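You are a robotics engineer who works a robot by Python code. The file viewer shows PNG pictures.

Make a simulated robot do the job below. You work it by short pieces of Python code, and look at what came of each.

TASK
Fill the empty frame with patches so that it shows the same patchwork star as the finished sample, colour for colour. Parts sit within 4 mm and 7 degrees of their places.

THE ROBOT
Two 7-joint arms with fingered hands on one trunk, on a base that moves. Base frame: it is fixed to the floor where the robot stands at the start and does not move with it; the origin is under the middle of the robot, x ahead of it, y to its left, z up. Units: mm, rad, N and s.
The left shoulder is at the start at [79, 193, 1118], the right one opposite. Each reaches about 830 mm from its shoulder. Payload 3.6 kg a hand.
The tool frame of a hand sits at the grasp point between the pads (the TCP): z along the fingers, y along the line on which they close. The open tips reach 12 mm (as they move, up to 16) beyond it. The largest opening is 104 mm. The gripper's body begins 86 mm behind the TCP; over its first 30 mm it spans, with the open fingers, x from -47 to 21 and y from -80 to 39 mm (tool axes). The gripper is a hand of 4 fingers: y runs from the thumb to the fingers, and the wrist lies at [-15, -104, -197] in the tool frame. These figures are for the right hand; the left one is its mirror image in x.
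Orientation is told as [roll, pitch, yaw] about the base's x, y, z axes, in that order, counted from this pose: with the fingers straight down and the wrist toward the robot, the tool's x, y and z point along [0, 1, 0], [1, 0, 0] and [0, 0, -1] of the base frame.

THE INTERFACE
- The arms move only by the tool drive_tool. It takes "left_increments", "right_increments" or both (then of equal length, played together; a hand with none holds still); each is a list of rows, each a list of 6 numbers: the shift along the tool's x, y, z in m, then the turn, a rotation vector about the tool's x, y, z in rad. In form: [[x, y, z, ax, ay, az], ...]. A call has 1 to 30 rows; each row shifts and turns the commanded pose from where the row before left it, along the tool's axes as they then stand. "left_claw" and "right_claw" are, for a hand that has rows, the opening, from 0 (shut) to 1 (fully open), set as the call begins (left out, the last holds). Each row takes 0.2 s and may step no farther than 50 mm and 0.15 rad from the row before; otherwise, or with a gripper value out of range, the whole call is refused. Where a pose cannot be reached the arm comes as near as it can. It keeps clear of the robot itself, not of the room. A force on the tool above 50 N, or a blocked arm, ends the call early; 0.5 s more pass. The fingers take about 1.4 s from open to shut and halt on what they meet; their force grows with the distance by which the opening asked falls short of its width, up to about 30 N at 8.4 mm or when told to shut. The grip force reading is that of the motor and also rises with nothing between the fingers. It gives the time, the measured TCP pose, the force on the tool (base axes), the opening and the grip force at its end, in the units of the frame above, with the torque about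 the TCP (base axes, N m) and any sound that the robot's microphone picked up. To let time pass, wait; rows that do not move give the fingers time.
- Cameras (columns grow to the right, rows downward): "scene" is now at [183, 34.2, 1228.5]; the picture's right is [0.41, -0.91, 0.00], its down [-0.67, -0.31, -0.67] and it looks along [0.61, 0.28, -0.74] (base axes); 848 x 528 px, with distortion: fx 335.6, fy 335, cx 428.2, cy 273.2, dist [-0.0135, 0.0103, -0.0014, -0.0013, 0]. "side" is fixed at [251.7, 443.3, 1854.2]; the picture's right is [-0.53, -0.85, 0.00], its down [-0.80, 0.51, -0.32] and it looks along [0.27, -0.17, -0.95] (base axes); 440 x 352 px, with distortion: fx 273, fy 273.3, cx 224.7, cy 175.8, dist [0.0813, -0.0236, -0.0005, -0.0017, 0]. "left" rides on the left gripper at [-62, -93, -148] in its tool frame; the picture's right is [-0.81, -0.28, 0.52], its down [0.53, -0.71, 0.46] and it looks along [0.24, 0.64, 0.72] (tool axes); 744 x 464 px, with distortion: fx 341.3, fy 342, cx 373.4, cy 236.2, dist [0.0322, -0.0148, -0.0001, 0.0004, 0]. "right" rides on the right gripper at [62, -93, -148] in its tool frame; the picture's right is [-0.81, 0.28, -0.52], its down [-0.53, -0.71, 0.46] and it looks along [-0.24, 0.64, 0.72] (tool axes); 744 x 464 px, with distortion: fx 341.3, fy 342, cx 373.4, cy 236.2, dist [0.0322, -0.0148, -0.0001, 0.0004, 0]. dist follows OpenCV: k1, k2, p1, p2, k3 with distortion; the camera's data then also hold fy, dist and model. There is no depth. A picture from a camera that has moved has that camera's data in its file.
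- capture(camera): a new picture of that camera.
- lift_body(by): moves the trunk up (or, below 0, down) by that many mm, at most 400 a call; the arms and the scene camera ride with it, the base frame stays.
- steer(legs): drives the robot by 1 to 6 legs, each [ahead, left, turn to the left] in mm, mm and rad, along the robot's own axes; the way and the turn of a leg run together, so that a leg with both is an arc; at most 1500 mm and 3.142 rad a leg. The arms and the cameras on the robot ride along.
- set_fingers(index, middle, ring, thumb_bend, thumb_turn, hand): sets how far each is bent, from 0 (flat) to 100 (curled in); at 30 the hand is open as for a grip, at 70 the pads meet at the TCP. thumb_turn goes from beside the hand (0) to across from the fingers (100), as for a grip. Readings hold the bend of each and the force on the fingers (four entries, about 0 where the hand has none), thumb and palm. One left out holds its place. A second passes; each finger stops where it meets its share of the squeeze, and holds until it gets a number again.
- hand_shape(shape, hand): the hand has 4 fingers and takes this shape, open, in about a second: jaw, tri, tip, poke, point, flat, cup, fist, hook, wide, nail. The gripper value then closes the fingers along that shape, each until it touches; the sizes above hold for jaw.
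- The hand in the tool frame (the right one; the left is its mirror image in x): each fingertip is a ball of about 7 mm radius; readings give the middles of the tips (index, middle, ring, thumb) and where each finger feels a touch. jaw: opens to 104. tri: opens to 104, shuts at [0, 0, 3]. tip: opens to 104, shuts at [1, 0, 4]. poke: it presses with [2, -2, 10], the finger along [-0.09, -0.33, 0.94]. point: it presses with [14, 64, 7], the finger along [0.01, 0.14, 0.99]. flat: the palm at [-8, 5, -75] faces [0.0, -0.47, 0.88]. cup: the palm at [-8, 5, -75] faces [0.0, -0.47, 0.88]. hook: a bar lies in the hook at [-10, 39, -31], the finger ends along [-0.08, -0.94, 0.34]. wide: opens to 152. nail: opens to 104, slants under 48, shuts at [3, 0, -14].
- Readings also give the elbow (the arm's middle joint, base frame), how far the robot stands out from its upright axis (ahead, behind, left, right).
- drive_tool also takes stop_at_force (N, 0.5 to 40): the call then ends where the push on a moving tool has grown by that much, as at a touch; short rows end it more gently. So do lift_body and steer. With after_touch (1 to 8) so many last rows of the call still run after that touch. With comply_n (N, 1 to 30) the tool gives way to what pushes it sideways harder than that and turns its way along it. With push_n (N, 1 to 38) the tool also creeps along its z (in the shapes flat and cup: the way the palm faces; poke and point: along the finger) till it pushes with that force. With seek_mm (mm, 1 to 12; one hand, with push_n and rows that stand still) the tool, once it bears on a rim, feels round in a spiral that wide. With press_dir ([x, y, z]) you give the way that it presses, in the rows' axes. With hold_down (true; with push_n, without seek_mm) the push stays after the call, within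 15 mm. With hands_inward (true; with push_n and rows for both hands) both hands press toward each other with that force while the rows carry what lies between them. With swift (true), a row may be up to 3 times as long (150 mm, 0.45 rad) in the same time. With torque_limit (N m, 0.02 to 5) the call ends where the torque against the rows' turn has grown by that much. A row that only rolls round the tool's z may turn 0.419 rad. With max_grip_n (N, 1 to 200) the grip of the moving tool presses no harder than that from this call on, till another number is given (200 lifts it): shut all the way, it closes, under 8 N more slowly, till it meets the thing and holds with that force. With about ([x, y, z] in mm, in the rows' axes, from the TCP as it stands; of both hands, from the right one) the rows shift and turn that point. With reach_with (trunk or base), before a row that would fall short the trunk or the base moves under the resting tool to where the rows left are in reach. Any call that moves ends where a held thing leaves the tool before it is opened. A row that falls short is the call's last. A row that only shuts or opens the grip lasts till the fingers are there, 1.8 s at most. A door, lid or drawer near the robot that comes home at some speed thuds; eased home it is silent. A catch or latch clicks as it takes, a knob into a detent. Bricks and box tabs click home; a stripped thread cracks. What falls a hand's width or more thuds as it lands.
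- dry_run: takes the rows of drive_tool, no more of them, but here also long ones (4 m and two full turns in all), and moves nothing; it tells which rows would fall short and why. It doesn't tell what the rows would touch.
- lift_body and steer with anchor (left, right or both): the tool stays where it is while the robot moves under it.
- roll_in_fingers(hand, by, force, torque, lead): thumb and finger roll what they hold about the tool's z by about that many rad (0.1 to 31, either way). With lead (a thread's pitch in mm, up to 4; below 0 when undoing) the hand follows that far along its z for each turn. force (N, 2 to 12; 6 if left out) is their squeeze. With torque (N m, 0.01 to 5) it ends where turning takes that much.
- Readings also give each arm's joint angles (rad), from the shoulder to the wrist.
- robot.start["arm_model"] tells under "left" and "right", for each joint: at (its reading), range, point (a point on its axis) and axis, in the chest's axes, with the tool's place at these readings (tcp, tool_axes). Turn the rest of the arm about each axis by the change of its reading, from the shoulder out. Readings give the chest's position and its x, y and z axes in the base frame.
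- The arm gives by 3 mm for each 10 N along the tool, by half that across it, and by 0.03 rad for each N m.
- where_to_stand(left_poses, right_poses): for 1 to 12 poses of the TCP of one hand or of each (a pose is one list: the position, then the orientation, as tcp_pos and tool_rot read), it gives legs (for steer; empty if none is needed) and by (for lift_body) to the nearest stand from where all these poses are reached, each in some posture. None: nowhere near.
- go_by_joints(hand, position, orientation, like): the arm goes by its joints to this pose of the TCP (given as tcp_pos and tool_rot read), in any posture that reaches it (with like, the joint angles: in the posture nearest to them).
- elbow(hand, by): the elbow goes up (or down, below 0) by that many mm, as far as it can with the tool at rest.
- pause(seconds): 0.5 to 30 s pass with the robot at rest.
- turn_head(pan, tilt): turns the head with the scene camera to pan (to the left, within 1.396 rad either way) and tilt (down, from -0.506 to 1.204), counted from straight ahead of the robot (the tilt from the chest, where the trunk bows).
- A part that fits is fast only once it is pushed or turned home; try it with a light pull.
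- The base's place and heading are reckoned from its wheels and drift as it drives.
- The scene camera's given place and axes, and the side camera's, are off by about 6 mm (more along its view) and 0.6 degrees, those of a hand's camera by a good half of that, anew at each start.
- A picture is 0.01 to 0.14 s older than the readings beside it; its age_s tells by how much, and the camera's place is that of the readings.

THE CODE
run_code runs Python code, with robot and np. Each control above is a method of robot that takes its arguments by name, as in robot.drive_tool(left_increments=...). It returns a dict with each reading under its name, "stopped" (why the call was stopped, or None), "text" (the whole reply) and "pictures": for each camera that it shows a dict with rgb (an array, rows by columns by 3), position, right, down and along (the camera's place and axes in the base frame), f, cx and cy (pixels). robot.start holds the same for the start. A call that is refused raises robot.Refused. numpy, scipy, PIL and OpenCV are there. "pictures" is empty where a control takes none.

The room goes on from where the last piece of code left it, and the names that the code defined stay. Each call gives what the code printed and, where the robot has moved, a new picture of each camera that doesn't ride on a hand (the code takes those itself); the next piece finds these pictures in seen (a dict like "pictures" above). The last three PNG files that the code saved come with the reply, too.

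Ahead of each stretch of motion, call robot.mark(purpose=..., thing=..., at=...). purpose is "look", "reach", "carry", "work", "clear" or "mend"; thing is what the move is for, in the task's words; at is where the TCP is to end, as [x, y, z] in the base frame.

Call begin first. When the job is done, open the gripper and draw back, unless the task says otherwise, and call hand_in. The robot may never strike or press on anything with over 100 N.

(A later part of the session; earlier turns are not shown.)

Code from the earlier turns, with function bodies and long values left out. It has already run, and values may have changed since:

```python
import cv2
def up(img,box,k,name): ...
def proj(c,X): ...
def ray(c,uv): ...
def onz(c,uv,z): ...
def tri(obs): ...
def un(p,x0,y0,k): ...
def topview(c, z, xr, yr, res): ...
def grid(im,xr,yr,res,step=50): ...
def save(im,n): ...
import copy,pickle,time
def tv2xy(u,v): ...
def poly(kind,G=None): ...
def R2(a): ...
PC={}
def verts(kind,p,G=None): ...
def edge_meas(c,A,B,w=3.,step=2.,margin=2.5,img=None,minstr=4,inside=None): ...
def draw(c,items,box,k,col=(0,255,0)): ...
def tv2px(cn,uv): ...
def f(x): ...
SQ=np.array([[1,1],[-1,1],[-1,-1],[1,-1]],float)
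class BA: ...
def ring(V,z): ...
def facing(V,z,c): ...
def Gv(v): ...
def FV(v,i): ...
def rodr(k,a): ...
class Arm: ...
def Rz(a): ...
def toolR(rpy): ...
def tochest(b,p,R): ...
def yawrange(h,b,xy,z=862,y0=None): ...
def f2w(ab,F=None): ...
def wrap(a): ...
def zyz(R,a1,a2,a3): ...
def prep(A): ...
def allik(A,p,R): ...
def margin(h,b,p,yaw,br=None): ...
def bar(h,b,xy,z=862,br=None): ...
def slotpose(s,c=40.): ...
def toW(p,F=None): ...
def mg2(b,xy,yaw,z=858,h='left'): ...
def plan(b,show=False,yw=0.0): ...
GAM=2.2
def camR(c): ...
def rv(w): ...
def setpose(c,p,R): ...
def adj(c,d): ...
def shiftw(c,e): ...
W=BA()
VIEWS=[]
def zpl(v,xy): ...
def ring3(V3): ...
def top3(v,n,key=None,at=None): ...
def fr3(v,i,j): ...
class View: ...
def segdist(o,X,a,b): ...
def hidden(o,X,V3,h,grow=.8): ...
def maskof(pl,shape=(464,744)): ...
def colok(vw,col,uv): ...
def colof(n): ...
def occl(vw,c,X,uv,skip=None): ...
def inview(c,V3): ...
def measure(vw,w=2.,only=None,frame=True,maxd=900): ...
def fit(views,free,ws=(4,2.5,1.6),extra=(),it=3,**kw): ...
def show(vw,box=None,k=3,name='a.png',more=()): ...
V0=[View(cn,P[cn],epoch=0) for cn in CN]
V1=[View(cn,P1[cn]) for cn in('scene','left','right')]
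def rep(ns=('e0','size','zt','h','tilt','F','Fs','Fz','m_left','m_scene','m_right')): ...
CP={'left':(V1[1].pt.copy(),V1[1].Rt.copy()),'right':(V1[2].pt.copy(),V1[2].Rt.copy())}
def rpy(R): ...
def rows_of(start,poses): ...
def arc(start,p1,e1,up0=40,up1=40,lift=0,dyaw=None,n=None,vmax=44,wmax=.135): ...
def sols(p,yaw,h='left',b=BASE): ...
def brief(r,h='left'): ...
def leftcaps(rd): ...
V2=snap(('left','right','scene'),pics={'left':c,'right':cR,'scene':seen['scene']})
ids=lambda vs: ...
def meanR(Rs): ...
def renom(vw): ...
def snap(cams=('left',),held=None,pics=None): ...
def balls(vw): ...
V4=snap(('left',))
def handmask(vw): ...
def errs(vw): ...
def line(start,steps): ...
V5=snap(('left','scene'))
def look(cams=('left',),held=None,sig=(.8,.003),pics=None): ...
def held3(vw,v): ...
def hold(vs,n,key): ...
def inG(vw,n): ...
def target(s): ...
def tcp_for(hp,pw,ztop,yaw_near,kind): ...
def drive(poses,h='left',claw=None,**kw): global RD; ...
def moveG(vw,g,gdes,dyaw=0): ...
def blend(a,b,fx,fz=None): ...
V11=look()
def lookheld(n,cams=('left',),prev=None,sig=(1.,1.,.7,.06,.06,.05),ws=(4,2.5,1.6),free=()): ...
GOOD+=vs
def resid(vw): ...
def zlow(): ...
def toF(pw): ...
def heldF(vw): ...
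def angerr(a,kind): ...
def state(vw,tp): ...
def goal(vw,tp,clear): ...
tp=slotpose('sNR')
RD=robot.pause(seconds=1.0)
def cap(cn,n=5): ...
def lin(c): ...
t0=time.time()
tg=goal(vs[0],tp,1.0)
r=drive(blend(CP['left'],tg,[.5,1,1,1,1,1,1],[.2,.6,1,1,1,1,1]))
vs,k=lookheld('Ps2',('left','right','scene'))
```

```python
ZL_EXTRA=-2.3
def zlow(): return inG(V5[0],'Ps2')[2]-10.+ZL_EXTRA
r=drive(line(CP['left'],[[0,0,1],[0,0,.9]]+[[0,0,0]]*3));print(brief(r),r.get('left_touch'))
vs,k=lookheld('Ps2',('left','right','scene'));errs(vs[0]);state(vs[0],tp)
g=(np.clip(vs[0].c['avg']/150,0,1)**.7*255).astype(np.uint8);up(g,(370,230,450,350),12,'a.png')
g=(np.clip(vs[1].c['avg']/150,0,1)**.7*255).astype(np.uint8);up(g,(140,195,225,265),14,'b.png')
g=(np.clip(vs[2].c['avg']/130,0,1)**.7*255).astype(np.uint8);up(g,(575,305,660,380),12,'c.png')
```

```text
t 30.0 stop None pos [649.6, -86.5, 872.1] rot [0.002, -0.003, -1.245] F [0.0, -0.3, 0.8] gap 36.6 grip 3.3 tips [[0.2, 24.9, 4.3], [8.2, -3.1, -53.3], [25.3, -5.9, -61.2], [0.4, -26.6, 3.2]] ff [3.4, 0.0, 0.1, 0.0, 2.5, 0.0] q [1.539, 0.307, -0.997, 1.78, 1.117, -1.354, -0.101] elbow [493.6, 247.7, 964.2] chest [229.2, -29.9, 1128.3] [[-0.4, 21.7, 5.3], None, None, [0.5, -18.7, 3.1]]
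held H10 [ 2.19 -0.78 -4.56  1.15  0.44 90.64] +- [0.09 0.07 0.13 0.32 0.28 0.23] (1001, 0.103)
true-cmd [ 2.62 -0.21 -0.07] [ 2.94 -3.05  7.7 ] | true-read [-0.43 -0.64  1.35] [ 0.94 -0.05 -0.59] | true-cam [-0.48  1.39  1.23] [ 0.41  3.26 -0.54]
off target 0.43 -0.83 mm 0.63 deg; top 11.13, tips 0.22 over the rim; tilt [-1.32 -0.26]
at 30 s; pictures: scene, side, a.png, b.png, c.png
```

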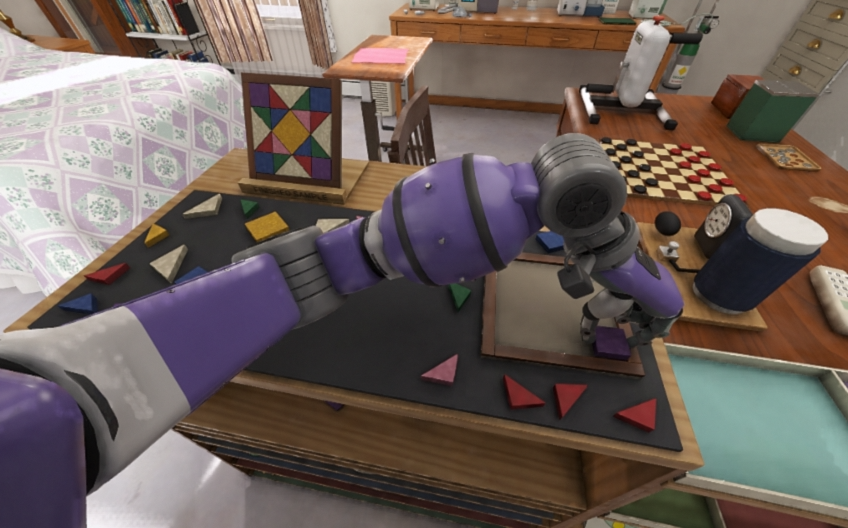

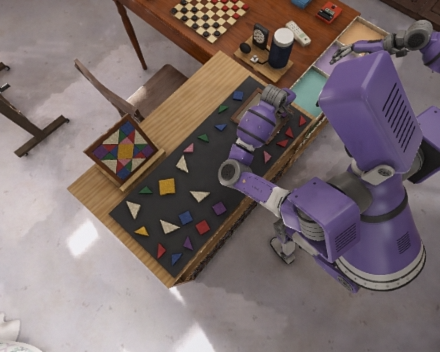

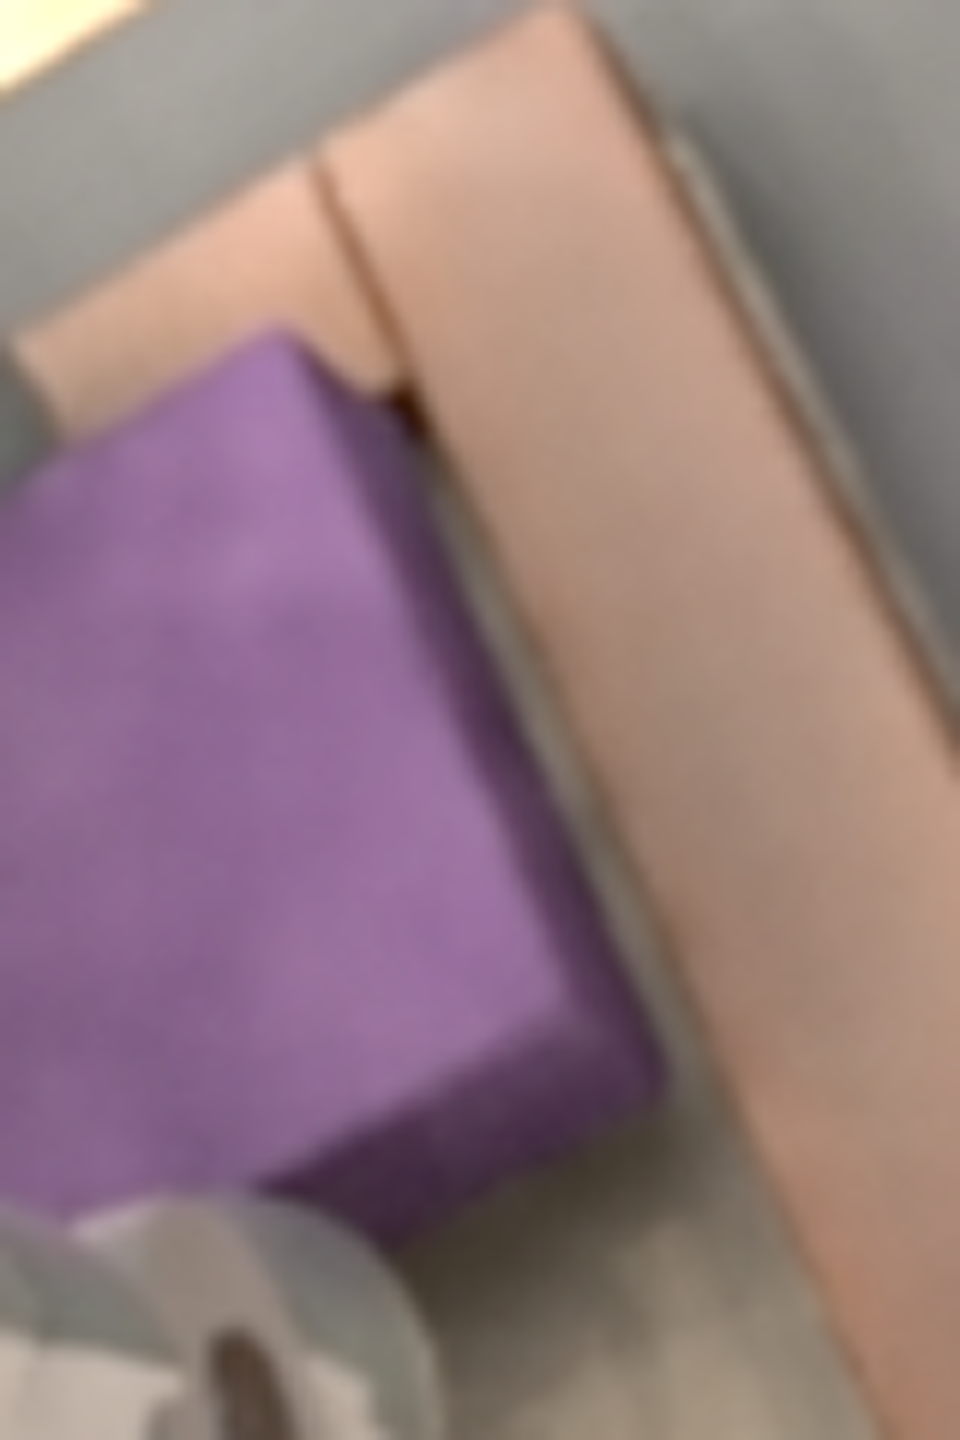

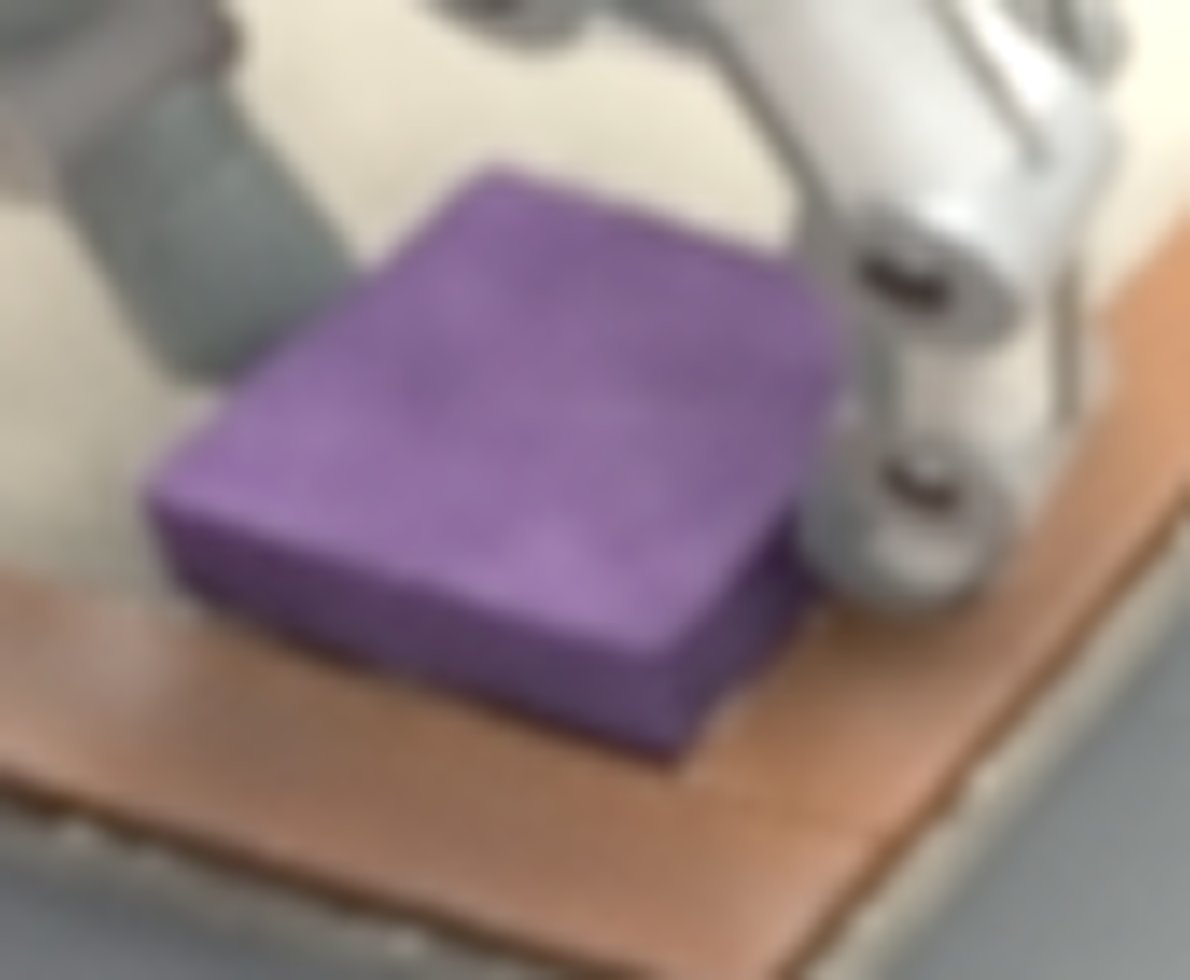

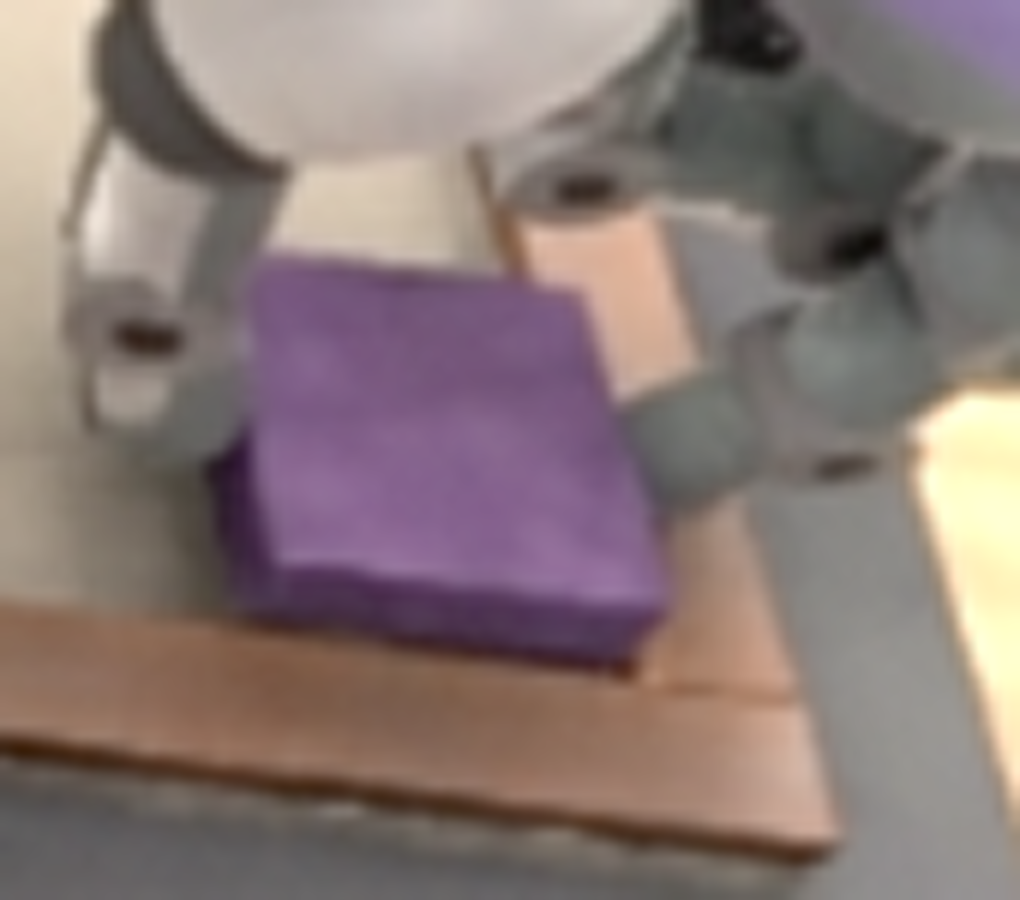

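```python
d=np.r_[R2(W.v['F'][2])@[0,.5],.6]
r=drive(line(CP['left'],[d]+[[0,0,0]]*3));print(brief(r),r.get('left_touch'))
vs,k=lookheld('Ps2',('left','right','scene'));errs(vs[0]);e,zl=state(vs[0],tp)
def placed(n,slot,vw):
    p,z,tl=heldF(vw);key=n+'@%d'%len(VIEWS);W.par(key,toW(p,W.v['F']),[3,3,.1]);PC[n].update(key=key,at='frame',slot=slot,rel=p);return key
if abs(e[1])<.8 and abs(e[0])<1:
    robot.mark(purpose='clear',thing='purple square patch',at=[float(x) for x in CP['left'][0]+[0,0,25]])
    key=placed('Ps2','sNR',vs[0])
    r=drive(line(CP['left'],[[0,0,0],[0,0,0],[0,0,1.5],[0,0,5],[0,0,8],[0,0,10],[0,0,0]]),claw=.46);print(brief(r))
    va=look(('left','right','scene'))
    fit(va,ids(va),ws=(6,4),only=[m for m in PC if m!='Ps2'],it=2);print(fit(va,ids(va)+[key,'h'],ws=(4,2.5,1.6)));print(W.v['h'],W.v['Fz'])
    q=toF(W.v[key]);print('lies at',q[:2],np.degrees(angerr(q[2],'s')),'moved by',q[:2]-PC['Ps2']['rel'][:2],np.degrees(angerr(q[2]-PC['Ps2']['rel'][2],'s')))
    show(va[0],(330,210,470,400),6,'a.png');show(va[1],(120,170,240,270),8,'b.png')
```

```text
t 30.9 stop None pos [648.4, -87.4, 871.6] rot [0.002, -0.003, -1.245] F [0.0, -1.5, 0.3] gap 36.6 grip 2.9 tips [[0.2, 24.9, 4.3], [8.2, -3.1, -53.3], [25.3, -5.9, -61.2], [0.4, -26.6, 3.2]] ff [2.9, 0.0, 0.0, 0.1, 2.5, 0.0] q [1.538, 0.309, -0.997, 1.784, 1.119, -1.354, -0.099] elbow [494.1, 248.4, 962.7] chest [229.3, -29.9, 1128.3] [[-1.0, 20.3, 4.6], None, None, [0.0, -19.3, 2.4]]
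held H11 [ 2.18 -0.79 -4.52  1.16  0.42 90.58] +- [0.1  0.08 0.14 0.32 0.29 0.23] (978, 0.097)
true-cmd [ 2.3   0.23 -0.64] [ 3.08 -2.84  7.54] | true-read [0.29 1.18 1.88] [ 1.08  0.16 -0.75] | true-cam [0.62 1.36 0.8 ] [-1.01  0.92 -0.98]
off target 0.26 0.20 mm 0.57 deg; top 11.21, tips 0.26 over the rim; tilt [-1.33 -0.26]
t 33.4 stop None pos [647.5, -86.1, 897.8] rot [0.002, -0.003, -1.245] F [-0.1, -0.1, 1.0] gap 48.1 grip 0.0 tips [[-0.2, 30.9, 4.3], [7.9, -3.0, -46.8], [25.1, -7.3, -54.7], [-0.2, -32.0, 2.6]] ff [0.0, 0.0, 0.0, 0.1, 0.0, 0.1] q [1.581, 0.298, -0.972, 1.794, 1.148, -1.4, -0.073] elbow [504.2, 246.1, 977.7] chest [229.3, -29.9, 1128.3]
(1031, 0.111)
[11.87] [ 0.19 -5.57]
lies at [-58.95 -59.1 ] 0.1057651391486216 moved by [0.7  0.59] -0.46266352249566317
at 33 s; pictures: scene, side, a.png, b.png
```

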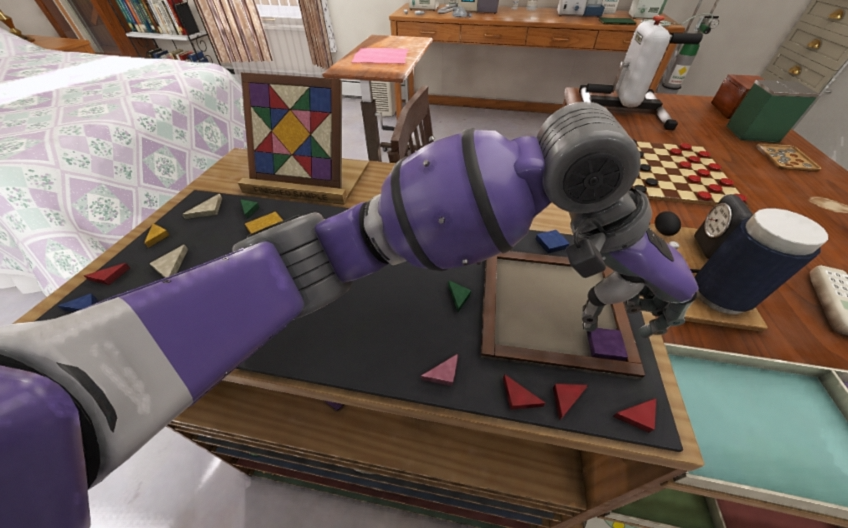

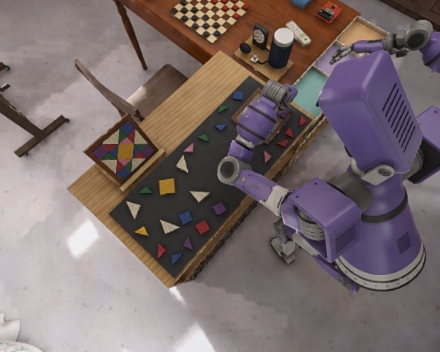

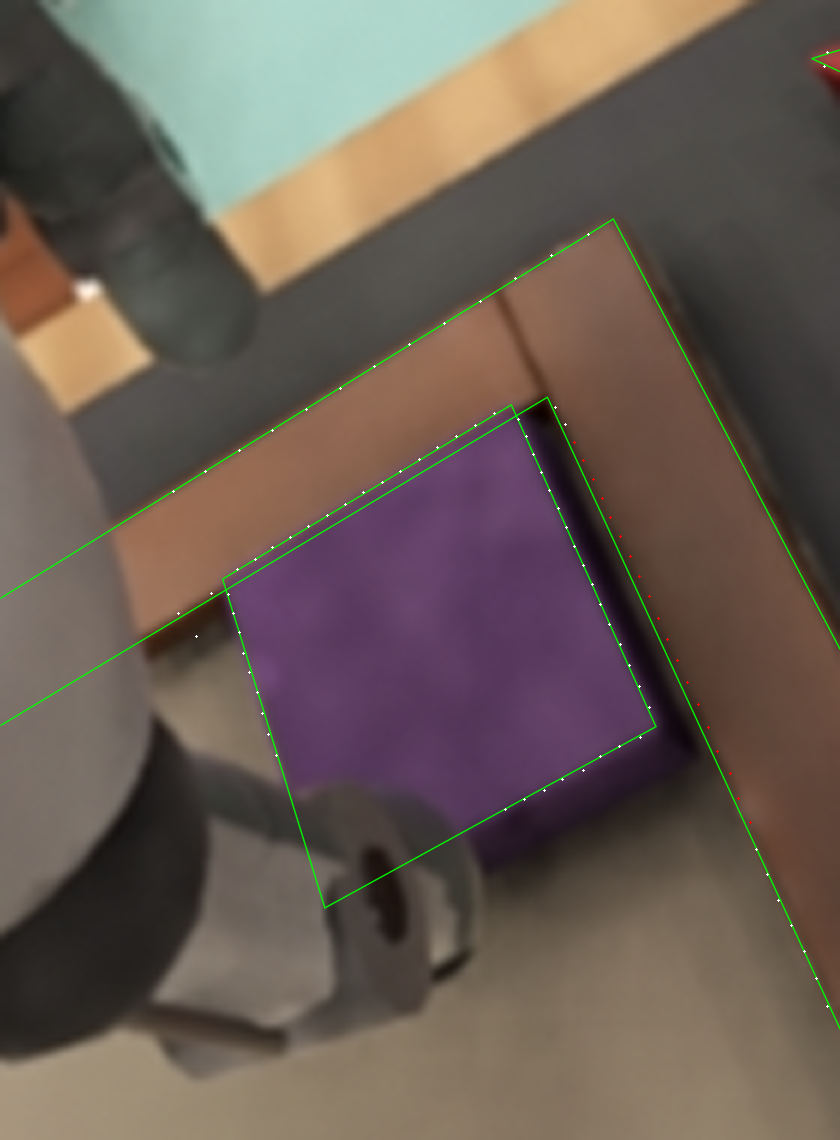

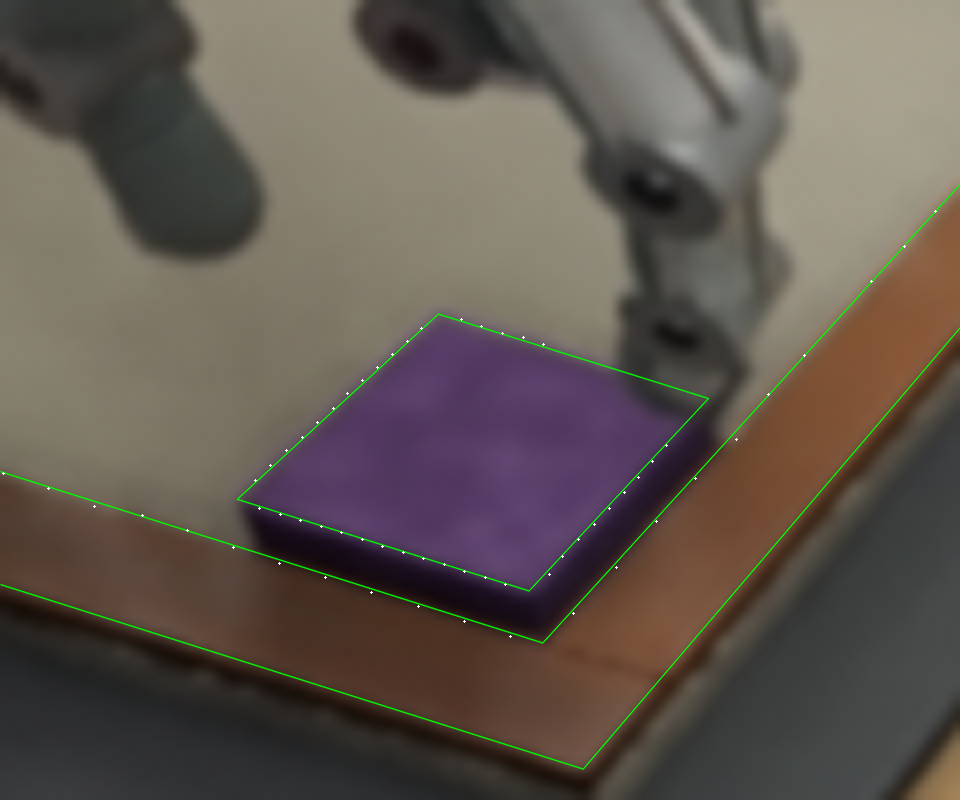

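```python
VH=vs;VA0=va
# side silhouettes of the held square: bottom edges and upright edges
for vw in (GOOD[-3],VH[0]):
    c=vw.cam(W.v);T=held3(vw,W.v);nr=np.cross(T[1]-T[0],T[2]-T[0]);nr/=np.linalg.norm(nr)
    for i in range(4):
        A,B_=T[i]-12*nr,T[(i+1)%4]-12*nr;ms=edge_meas(c,A,B_,w=3,step=4,margin=4,minstr=.5)
        if ms:
            e=[(uv-proj(c,A+(B_-A)*t)[0])@n for t,uv,n,s in ms];out=np.cross(B_-A,nr);out/=np.linalg.norm(out);m=(A+B_)/2;n=ms[0][2]
            print('bottom',i,np.round(e,1),'px/mm out %.2f down %.2f'%((proj(c,m+out)-proj(c,m))[0]@n,(proj(c,m-nr)-proj(c,m))[0]@n))
for vw,n in ((V4[0],'G4'),(V4[0],'G2'),(V4[0],'B1'),(V5[0],'G2'),(GOOD[-3],'R4')):
    c=vw.cam(W.v);T=top3(W.v,n,*vw.state[n])
    for i in range(3):
        ms=edge_meas(c,T[i],T[i]-[0,0,12],w=3,step=2,margin=3,minstr=.5)
        if ms:
            out=T[i]-T.mean(0);out/=np.linalg.norm(out);nn=ms[0][2];s=(proj(c,T[i]+out)-proj(c,T[i]))[0]@nn
            print(n,i,np.round([(uv-proj(c,T[i]-[0,0,12*t])[0])@n_/s for t,uv,n_,st in ms],1),'px/mm %.2f'%s)
g=(np.clip(V4[0].c['rgb']/150,0,1)**.7*255).astype(np.uint8);cc=dict(V4[0].cam(W.v));cc['rgb']=g
T=top3(W.v,'G4');save(draw(cc,[T,T-[0,0,12]],(595,35,744,115),10),'a.png');up(g,(595,35,744,115),10,'b.png')
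```

```text
bottom 0 [-1.1 -1.3  1.3 -1.6 -0.2 -0.8  1.4  0.8 -1.   0.7 -0.7 -1.   0.1 -1.1] px/mm out 1.75 down 0.83
bottom 1 [0.2 0.3 0.3 0.4 0.3 0.4 0.6 0.5 0.5 0.5 0.5 0.6 0.8 0.7] px/mm out 1.72 down 0.44
bottom 2 [ 1.9  1.   0.1 -0.8  1.9  2.  -1.   1.   1.   0.3 -2.2 -2.7] px/mm out 1.33 down -0.95
bottom 3 [ 1.4  1.5 -1.5  0.4  1.5  1.7  2.  -0.1  1.2  1.5  0.6  0.4  1.8] px/mm out 1.53 down -0.74
bottom 0 [ 0.4 -0.9  0.2  2.  -0.  -0.7  0.4 -2.5] px/mm out 1.76 down 0.82
bottom 1 [0.3 0.2 0.3 0.4 0.3 0.3 0.4 0.5 0.5 0.4 0.5 0.6 0.5] px/mm out 1.72 down 0.42
bottom 2 [ 1.3  0.2 -2.2 -2.1  0.6  0.9 -0.2  0.4 -0.2 -1.8] px/mm out 1.34 down -0.94
bottom 3 [2.6 2.8 0.7 0.9 1.3 1.9 1.8 0.5 1.2 0.4 0.6 2.6] px/mm out 1.54 down -0.73
G4 0 [ 5.   1.9  2.7  3.9 -1.3 -2.6  0.7] px/mm 0.50
G4 1 [0.7 0.7 0.7 0.7 0.7] px/mm 2.06
G4 2 [0.6 0.5 0.5 0.4 0.5 0.5 0.5] px/mm -2.81
G2 0 [0.3 0.3 0.5 0.6] px/mm -0.95
G2 1 [0.8 0.8 0.7] px/mm 1.12
G2 2 [0.4 0.4 0.5] px/mm -0.80
B1 0 [-2.3 -2.7 -0.3  8.2] px/mm -0.25
B1 1 [0.4 0.4 0.4 0.4 0.3] px/mm -1.36
B1 2 [0.5 0.3 0.7 0.6] px/mm 1.35
G2 0 [0.1 0.3 0.6 0.7] px/mm -0.99
G2 1 [0.8 0.8 0.8 0.7] px/mm 1.16
G2 2 [0.4 0.4 0.5 0.4] px/mm -0.82
R4 0 [0.  0.  0.  0.2] px/mm -1.42
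R4 1 [-1.6  0.4  0.3] px/mm 1.21
R4 2 [0.7 1.4 1.4] px/mm -0.89
at 33 s; pictures: a.png, b.png
```

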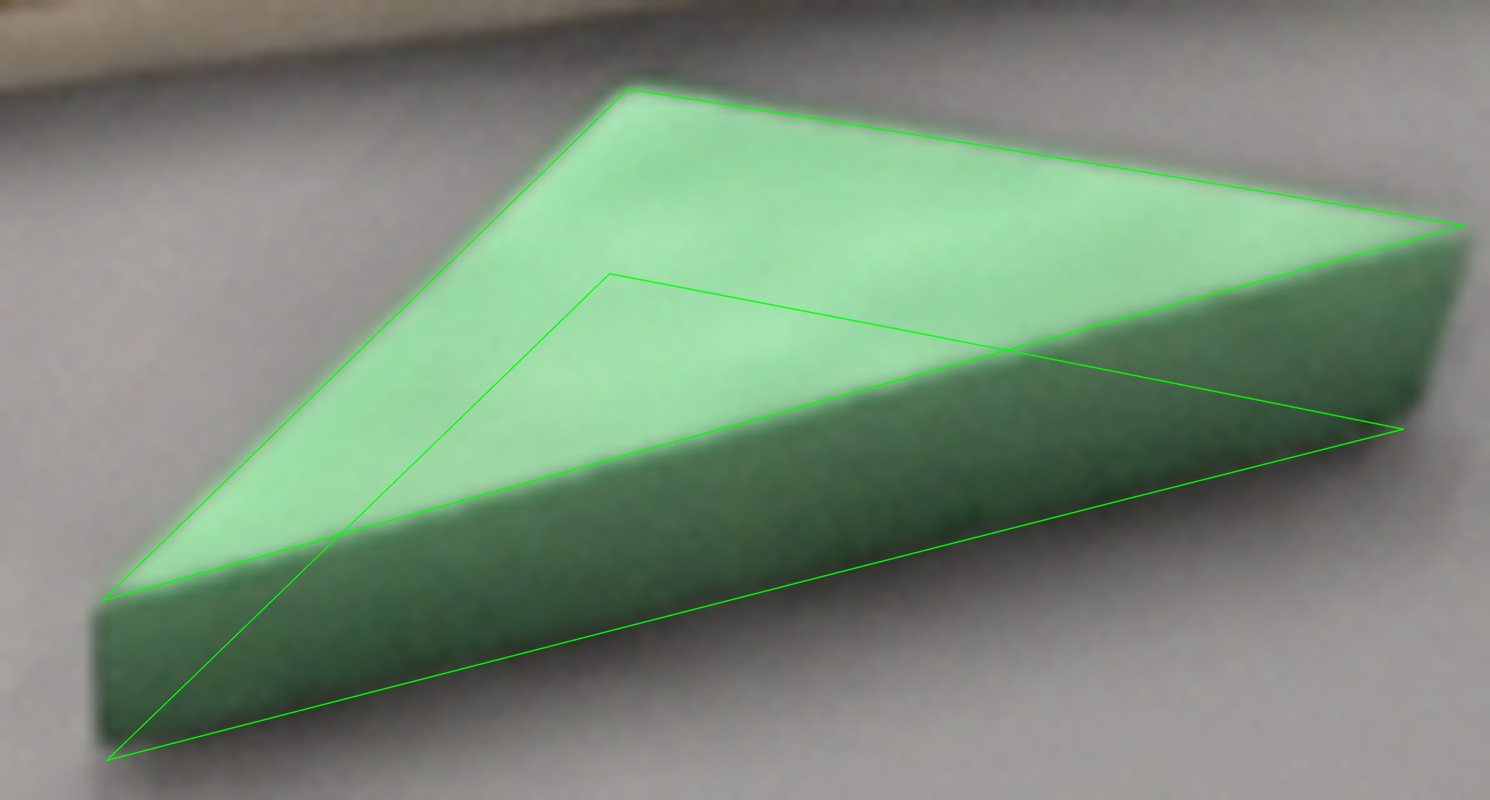

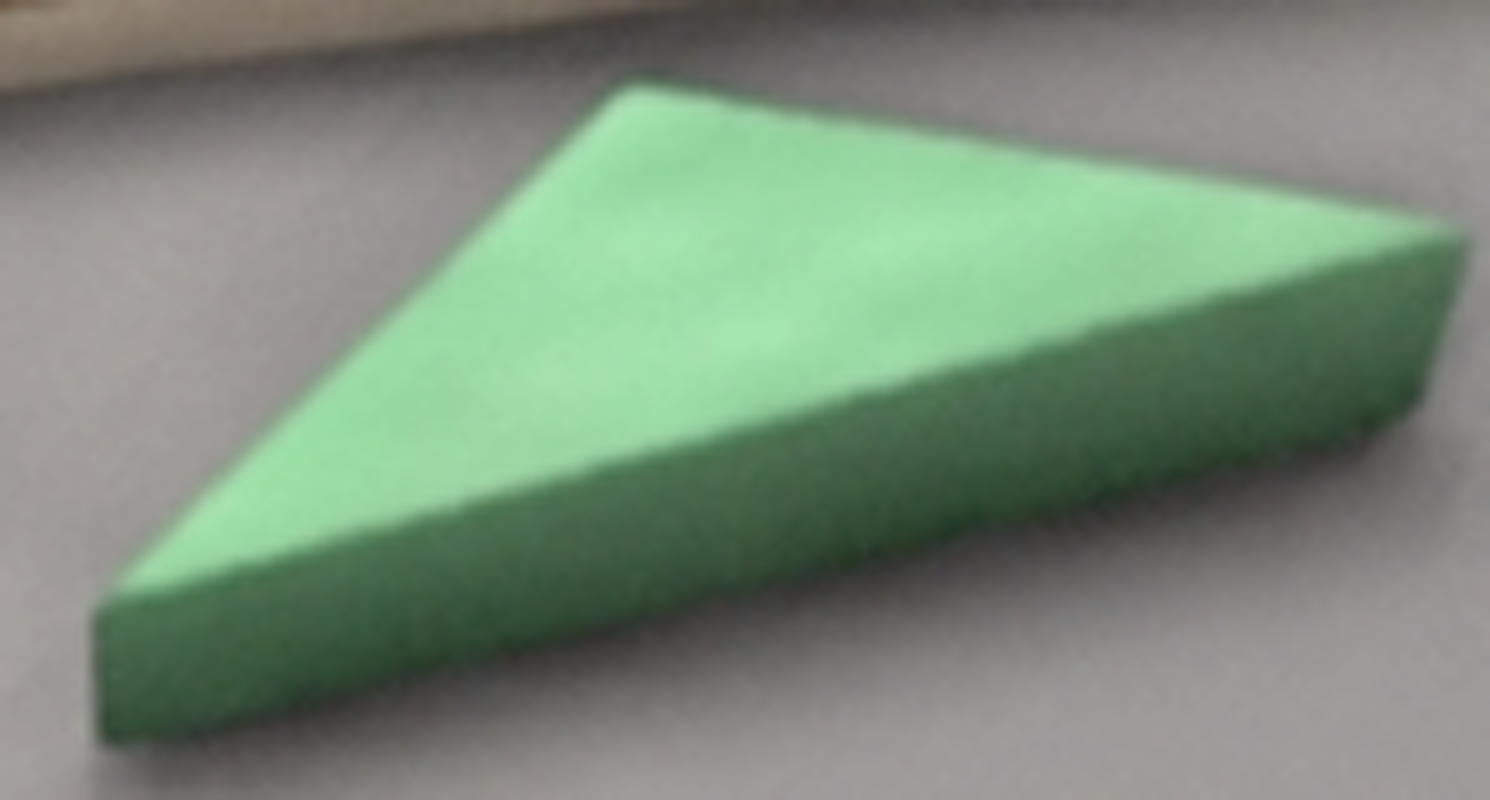

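```python
import inspect
W.v['h'][0]=10.7;W.par('zp',6.2,1.)
def top3(v,n,key=None,at=None):
    key=key or PC[n]['key'];at=at or PC[n]['at'];V=verts(PC[n]['kind'],v[key],Gv(v))
    z=zpl(v,V)+(0 if at=='mat' else v['zp'][0]);return np.c_[V,z]
mc=np.array([(653,700),(328,604),(563,-180),(886,-82)],float);d=mc[0]-mc[1]+mc[3]-mc[2]
W.par('M',[*mc.mean(0),np.arctan2(d[1],d[0])],[10,10,.1]);W.par('Ms',[169,409],10);W.par('Mz',[-12,-14],[.3,1.5])
def mat3(v,j):
    V=SQ*v['Ms']@R2(v['M'][2]).T+v['M'][:2];return np.c_[V,zpl(v,V)+v['Mz'][j]]
def matsegs(v,fa,sel):
    out=[]
    for i in range(4):
        a,b=ring3(mat3(v,1 if fa[i]>0 else 0))[i];n=14 if i%2 else 8
        n=16 if np.linalg.norm(b-a)>500 else 7
        t=np.linspace(.01,.99,n+1)[:,None];p=a+(b-a)*t;out.append(np.stack([p[:-1],p[1:]],1))
    out=np.concatenate(out);return out if sel is None else out[sel]
def measure(vw,w=2.,only=None,frame=True,maxd=800):
    v=W.v;c=vw.cam(v);T=BA();T.v=v;H=12.
    vw.prisms=[(top3(v,n,*vw.state[n]),H,n) for n in PC if vw.state[n][1]!='hand']
    if vw.held: vw.prisms.append((held3(vw,v),H,vw.held[0]))
    def mk(col,cen,skip):
        def ok(c,X,M):
            g=~occl(vw,c,X,M[:,2:4],skip)
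            if col:
                s=np.sign(((proj(c,cen(X))-M[:,2:4])*M[:,4:6]).sum(1));g&=colok(vw,col,M[:,2:4]+M[:,4:6]*s[:,None]*2.2)
            return g
        return ok
    for V3,_,n in vw.prisms:
        if only is not None and n not in only: continue
        dist=np.linalg.norm(c['position']-V3.mean(0))
        if dist>maxd or not inview(c,V3): continue
        if vw.held and n==vw.held[0]: f3=lambda v:held3(vw,v);deps=[vw.held[1],'size']+vw.held[2]
        else: key,at=vw.state[n];f3=lambda v,n=n,key=key,at=at:top3(v,n,key,at);deps=[key,'size','zt','tilt']+(['zp'] if at!='mat' else [])
        px=np.array([np.dot(*(lambda a,b,e:((b-a),np.array([-e[1],e[0]])/np.linalg.norm(e)))(*proj(c,[(A+B_)/2,(A+B_)/2-[0,0,H]]),np.diff(proj(c,[A,B_]),axis=0)[0])) for A,B_ in ring3(V3)])
        top=(px<.4)|(px>3.4);m=V3.mean(0);st=2.5 if dist>330 else 3.5
        if top.any(): T.edges(vw.cam,vw.deps,lambda v,f3=f3,top=top:ring3(f3(v))[top],deps,w=w,step=st,margin=3,minstr=.8,ok=mk(colof(n),lambda X,m=m:X+(m-X)*.1,n),tag=(n,'t'))
    if frame and inview(c,np.concatenate([np.linspace(a,b,5) for a,b in ring3(fr3(v,0,0))])) and np.linalg.norm(c['position']-fr3(v,0,0).mean(0))<maxd+200:
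        fd=['F','Fs','Fz','zt','tilt'];m=fr3(v,0,0).mean(0);k=c['f']/np.linalg.norm(c['position']-m)
        fo=facing(FV(v,1),857,c)*6*k;fi=-facing(FV(v,0),857,c)*6*k
        for sel,i,j,col,sg,tag in(((fo<0)|(fo>3),1,0,'F',1,'Fo'),((fi<-1)|(fi>3),0,0,'F',-1,'Fi'),(fi>3,0,1,None,1,'Fb')):
            if sel.any(): T.edges(vw.cam,vw.deps,lambda v,sel=sel,i=i,j=j:ring3(fr3(v,i,j))[sel],fd,w=w,step=6,margin=4,minstr=1.2,sig=.4 if tag=='Fo' else .7,ok=mk(col,lambda X,sg=sg:X+(m-X)*.05*sg,None),tag=('F',tag))
    fa=facing(mat3(v,0)[:,:2],845,c);S=matsegs(v,fa,None);sel=np.array([inview(c,s) and np.linalg.norm(s.mean(0)-c['position'])<maxd for s in S])
    if sel.any():
        m=mat3(v,0).mean(0)
        def okm(c,X,M):
            g=~occl(vw,c,X,M[:,2:4],None);s=np.sign(((proj(c,X+(m-X)*.02)-M[:,2:4])*M[:,4:6]).sum(1));img=vw.c['rgb']
            def px(uv): u=np.clip(np.round(uv).astype(int),0,[img.shape[1]-1,img.shape[0]-1]);return img[u[:,1],u[:,0]].astype(float)
            a=px(M[:,2:4]+M[:,4:6]*s[:,None]*2.5);b=px(M[:,2:4]-M[:,4:6]*s[:,None]*2.5)
            return g&(a.max(1)-a.min(1)<16)&(a.max(1)<110)&(b[:,0]>b[:,2]*1.3)&(b[:,0]>a[:,0]+25)&(b[:,1]>b[:,0]*.66)
        T.edges(vw.cam,vw.deps,lambda v:matsegs(v,fa,sel),['M','Ms','Mz','zt','tilt'],w=w,step=9,margin=3,minstr=4,sig=.6,ok=okm,tag=('M','m'))
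    vw.blocks=T.blocks
print(fit([V0[0],V0[1],V1[0],V2[2],V2[0],V2[1]],['M','Ms'],ws=(8,5,3),only=[],frame=False));print(W.v['M'],W.v['Ms'])
GOOD+=VH+VA0
t0=time.time();print(fit(GOOD,list(W.v),ws=(2.5,1.6)),time.time()-t0)
rep(('size','zt','zp','tilt','F','Fs','Fz','M','Ms','Mz','m_left'))
for vw in GOOD:
    if vw.cn=='left' and hasattr(vw,'pc'): errs(vw)
print('touch ref',inG(V5[0],'Ps2'),'good grip',inG(V11[0],'Ps2'));state(VH[0],tp);q=toF(W.v[PC['Ps2']['key']]);print(q[:2],np.degrees(angerr(q[2],'s')),W.v[VH[0].held[1]])
```

```text
(476, 0.11)
[604.9  259.39   0.29] [170.6  409.61]
(11650, 0.076) 30.029820442199707
size [38.34 55.03 37.23 54.04] +- [0.06 0.21 0.05 0.1 ]
zt [857.] +- [0.52]
zp [6.34] +- [0.1]
tilt [ 0.71 -1.02] +- [0.99 0.87]
F [685.71 -12.67  18.54] +- [0.53 0.5  0.08]
Fs [80.81 95.88] +- [0.12 0.14]
Fz [ 0.32 -5.57] +- [0.06 0.1 ]
M [605.85 260.56  16.74] +- [0.52 0.51 0.07]
Ms [170.14 410.17] +- [0.25 0.57]
Mz [-12.5  -18.61] +- [0.13 0.15]
m_left [ 1.84 -1.52 -2.27 -0.1   0.16  0.02] +- [0.52 0.47 0.46 0.07 0.07 0.08]
true-cmd [ 0.25 -1.1  -0.17] [-3.16 -1.56  1.61] | true-read [ 0.52 -0.39 -0.47] [-1.16 -1.56 -1.39] | true-cam [-1.12  0.35 -0.03] [0.82 0.92 1.55]
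true-cmd [ 1.   -0.25 -0.72] [-3.57 -0.96  2.75] | true-read [1.06 0.54 1.28] [-0.57 -0.96 -1.94] | true-cam [-0.45 -0.27  0.13] [-1.02  0.44 -0.75]
true-cmd [ 0.43 -0.63 -0.8 ] [-3.61 -1.33  2.65] | true-read [-0.11 -0.04  1.2 ] [-0.61 -1.33 -2.04] | true-cam [-0.77  0.04 -0.6 ] [-0.61  4.14 -0.79]
true-cmd [ 1.52 -1.05 -0.75] [ 2.17 -1.62 -0.5 ] | true-read [ 1.52 -1.05 -0.75] [ 2.17 -1.62 -0.5 ] | true-cam [-0.81 -0.64 -0.18] [ 1.35  2.35 -2.  ]
true-cmd [ 0.86  0.13 -0.66] [-3.96 -2.04  0.24] | true-read [ 0.42 -0.48  1.03] [ 0.04 -2.04 -1.76] | true-cam [-1.81  0.77 -0.08] [-0.57  1.69  0.56]
true-cmd [-0.04  1.27 -2.33] [ 3.16 -2.33  3.22] | true-read [-0.02 -0.61  0.15] [-0.84 -0.33 -1.49] | true-cam [-0.61  0.89  0.34] [0.81 0.77 0.21]
true-cmd [ 1.69 -0.   -1.06] [ 3.66 -3.42  7.2 ] | true-read [-0.32  0.95  1.46] [ 1.66 -0.42 -1.1 ] | true-cam [0.01 1.13 0.38] [-0.43  0.34 -1.32]
true-cmd [ 1.66 -0.2  -0.27] [ 4.29 -3.46  7.35] | true-read [ 0.55 -0.55  0.55] [ 2.29 -0.46 -0.94] | true-cam [0.28 0.35 0.76] [ 2.74 -1.12 -0.01]
touch ref [-1.08  0.36 -3.5   0.    0.    1.57] good grip [ 2.28 -1.2  -5.15  0.    0.    1.57]
off target 0.19 0.07 mm 0.64 deg; top 11.08, tips -0.24 over the rim; tilt [-1.13 -0.41]
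[-58.99 -59.23] 0.1631705413548899 [ 1.83 -0.58 -4.48  0.02  0.01  1.58]
at 33 s; pictures: none, as the robot has not moved
```

```python
ZLOW=lambda: inG(V5[0],'Ps2')[2]-12.0
zlow=ZLOW
MOV=[]
def anchor(vw,k=.4):
    pt,Rt=vw.tool();w=cv2.Rodrigues(Rt@CP['left'][1].T)[0].ravel()
    CP['left']=(pt.copy(),rv(w*k)@CP['left'][1]);vw.cp=CP['left']
def short(r): return 't %.1f F %s gap %.1f ff %s elbow %s q %s'%(r['time'],r['left_ft_force'],r['left_finger_gap'],r['left_finger forces'],r['left_elbow'],np.round(r['left_joint angles'],2).tolist())
def path(pos,yaw,dyaw=None,lift=0,up0=20,up1=25,start=None,still=3):
    pos=np.array(pos,float);pl=arc(start or CP['left'],pos+[0,0,13],[0,0,yaw],up0,up1,lift=lift,dyaw=dyaw)
    pl+=line(pl[-1],[[0,0,-6],[0,0,-4.5],[0,0,-2.5]]);return pl+[pl[-1]]*min(still,30-len(pl))
def dry(pl):
    t=robot.dry_run(left_increments=rows_of(CP['left'],pl))['text'].split('\n')[0];return t
NAME={'C':'cream triangle','Y':'yellow square','G':'green triangle','K':'pink triangle','B':'blue triangle','R':'red triangle','Ps':'purple square','Bs':'blue square'}
def thing(n): return NAME[n[:2] if n[1:2]=='s' else n[0]]+' patch'
WID={'s':38.8,'S':55.4,'t':26.9,'T':38.6}
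def lookpick(n):
    vs=look();key=PC[n]['key'];keep=W.pr[key];W.pr[key]=(W.v[key].copy(),np.array([.4,.4,.01]))
    fit(vs,ids(vs),ws=(8,5,3),it=2);q=fit(vs,ids(vs)+[key],ws=(2.5,1.6));W.pr[key]=keep
    g=inG(vs[0],n);print(n,'in hand axes',g[:3],'turn %.1f'%np.degrees(g[5]),q,'sd',W.sd[vs[0].id][:3]);return vs[0],g
def track(v0,v1):
    (p0,Ra),(p1,Rb)=v0.tool(),v1.tool();dc=v1.cp[0]-v0.cp[0];da=p1-p0
    wc=rpy(v1.cp[1])-rpy(v0.cp[1]);wa=rpy(Rb)-rpy(Ra);MOV.append((v0,v1))
    print('  asked',dc,wc*1000,'error',da-dc,(wa-wc)*1000)
def gp(n,g):
    "where the middle of the patch's top is wanted, in hand axes"
    k=PC[n]['kind'];x=GPX[RD['left_shape']]
    if k in 'tT': x=x[1]+(x[2] if k=='t' else x[3])*np.sign(np.cos(g[5]))
    else: x=x[0]
    return np.array([x,GPY[RD['left_shape']],GPZ])
GPX={'tip':[1.85]};GPY={'tip':-.4};GPZ=-6.4
def reach(n,yaw,dyaw=None,opening=None,go=True):
    p=W.v[PC[n]['key']];k=PC[n]['kind'];per=np.pi if k in 'tT' else np.pi/2
    yaw=yaw+(p[2]-yaw+per/2)%per-per/2;gd=gp(n,np.r_[np.zeros(5),p[2]-yaw])
    pos=np.r_[p[:2],zpl(W.v,p)]-Rz(yaw)@gd;pl=path(pos+[0,0,17],yaw,dyaw);t=dry(pl);print(len(pl),t)
    if not go or not t.startswith('every'): return None
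    robot.mark(purpose='reach',thing=thing(n),at=[float(x) for x in pos])
    r=drive(pl,claw=(opening or WID[k]+11)/104);print(short(r))
    vw,g=lookpick(n);errs(vw);anchor(vw);return vw,g
def descend(n,vw,g,fx=(.6,1,1,1,1,1,1,1),fz=(.15,.4,.65,.87,1,1,1,1)):
    k=PC[n]['kind'];per=np.pi if k in 'tT' else np.pi/2;dy=(g[5]+per/2)%per-per/2
    tg=moveG(vw,g,gp(n,g),dy if abs(dy)>.012 else 0)
    r=drive(blend(CP['left'],tg,fx,fz));print(short(r))
    v2,g2=lookpick(n);track(vw,v2);print('  miss',g2[:3]-gp(n,g2));return v2,g2
anchor(VA0[0],.8)
o=reach('Ps1',-np.pi/2)
if o: vw,g=descend('Ps1',*o);show(vw,(250,100,744,464),2,'a.png')
```

```text
19 every row is in reach
t 37.3 F [-1.6, 0.0, -0.3] gap 49.2 ff [0.0, 0.0, 0.0, 0.0, 0.0, 0.0] elbow [199.1, 464.6, 1196.0] q [1.02, 1.9, -0.86, 2.01, 2.42, -1.14, -1.74]
Ps1 in hand axes [  3.24  -1.15 -23.73] turn 179.9 (303, 0.078) sd [0.05 0.04 0.09]
true-cmd [0.5  1.41 0.33] [ 1.87 -0.07 -3.85] | true-read [ 1.93  1.5  -0.38] [ 2.87 -1.07 -1.79] | true-cam [1.98 1.7  0.29] [ 3.99  0.92 -0.63]
t 39.0 F [0.5, -0.4, 0.2] gap 49.2 ff [0.0, 0.2, 0.1, 0.0, 0.0, 0.0] elbow [205.8, 467.9, 1192.6] q [1.01, 1.87, -0.88, 2.01, 2.39, -1.1, -1.75]
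Ps1 in hand axes [ 1.09 -2.17 -6.76] turn 179.9 (357, 0.125) sd [0.03 0.03 0.07]
  asked [ -0.72  -1.38 -17.33] [-0.75  0.03  0.  ] error [ 1.7  -0.88  0.36] [-0.68 -0.54 -0.57]
  miss [-0.76 -1.77 -0.36]
at 39 s; pictures: scene, side, a.png
```

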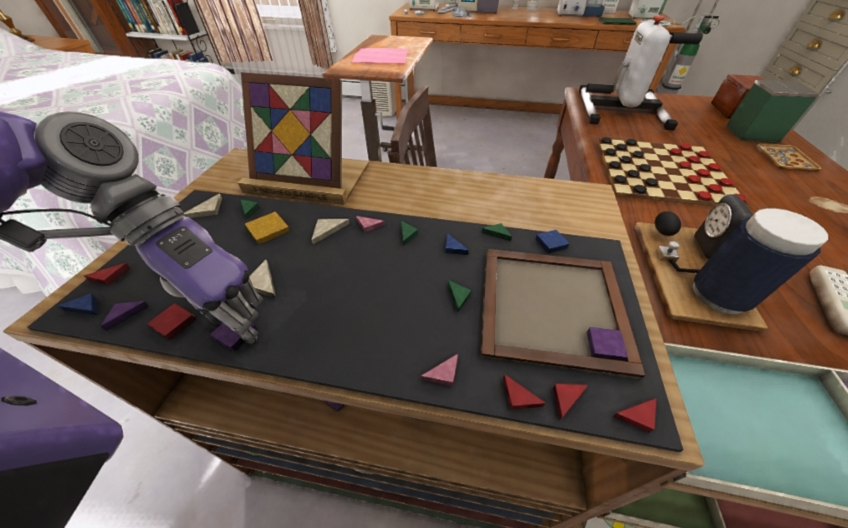

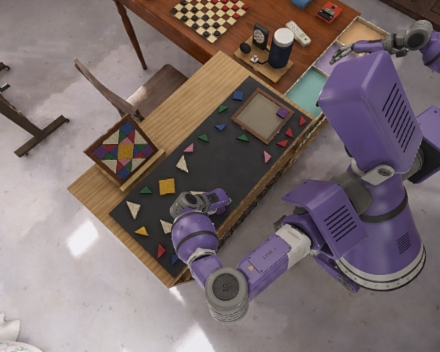

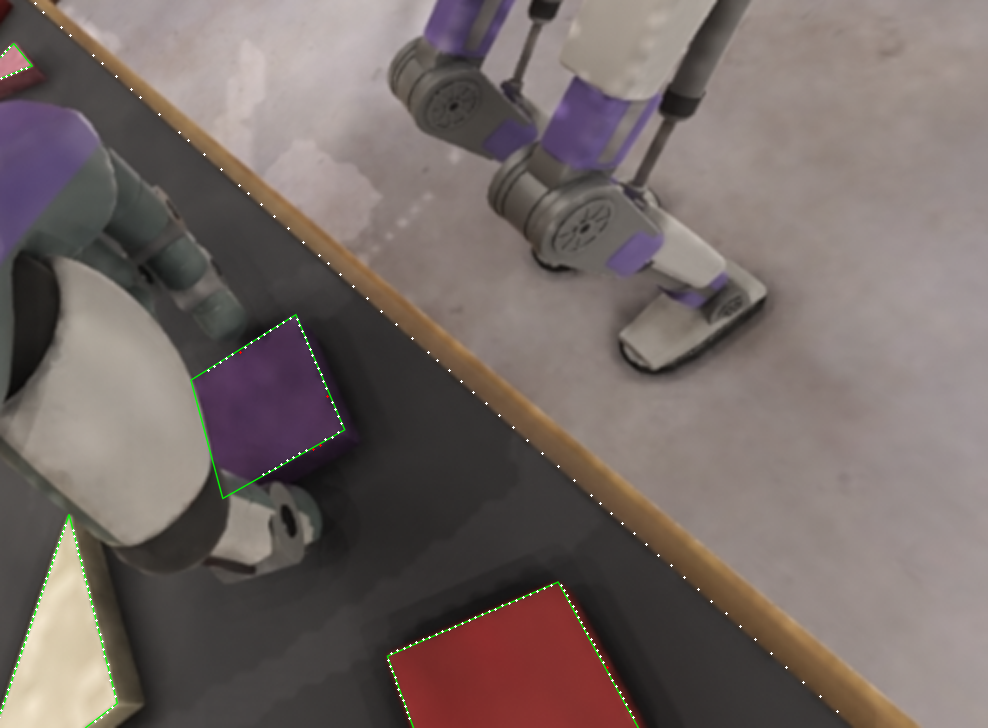

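```python
def hoverpose(n,hp,tp,yaw_near,over=9):
    "tool pose with the held patch over its place, fingertips 'over' mm above the rim or the laid patches"
    pos,yaw=tcp_for(hp,toW(tp,W.v['F']),0,yaw_near,PC[n]['kind']);pos[2]=zpl(W.v,pos)+W.v['Fz'][0]+over-ZLOW();return pos,yaw
tp=slotpose('sFL');tp[:2]+=[.3,.3]
pos,yaw=hoverpose('Ps1',g,tp,-1.24,10);pl=path(pos,yaw,lift=14,up0=45,up1=20);print(pos,yaw,len(pl),dry(pl))
errs(vw)
```

```text
[725.41  65.4  882.9 ] -1.2447740432426806 19 every row is in reach
true-cmd [ 1.7  -0.88  0.36] [ 0.45 -0.59 -2.88] | true-read [1.61 2.13 0.46] [ 1.45 -1.59 -2.37] | true-cam [ 1.58  2.86 -0.98] [ 2.5   2.44 -0.88]
at 39 s; pictures: scene, side
```

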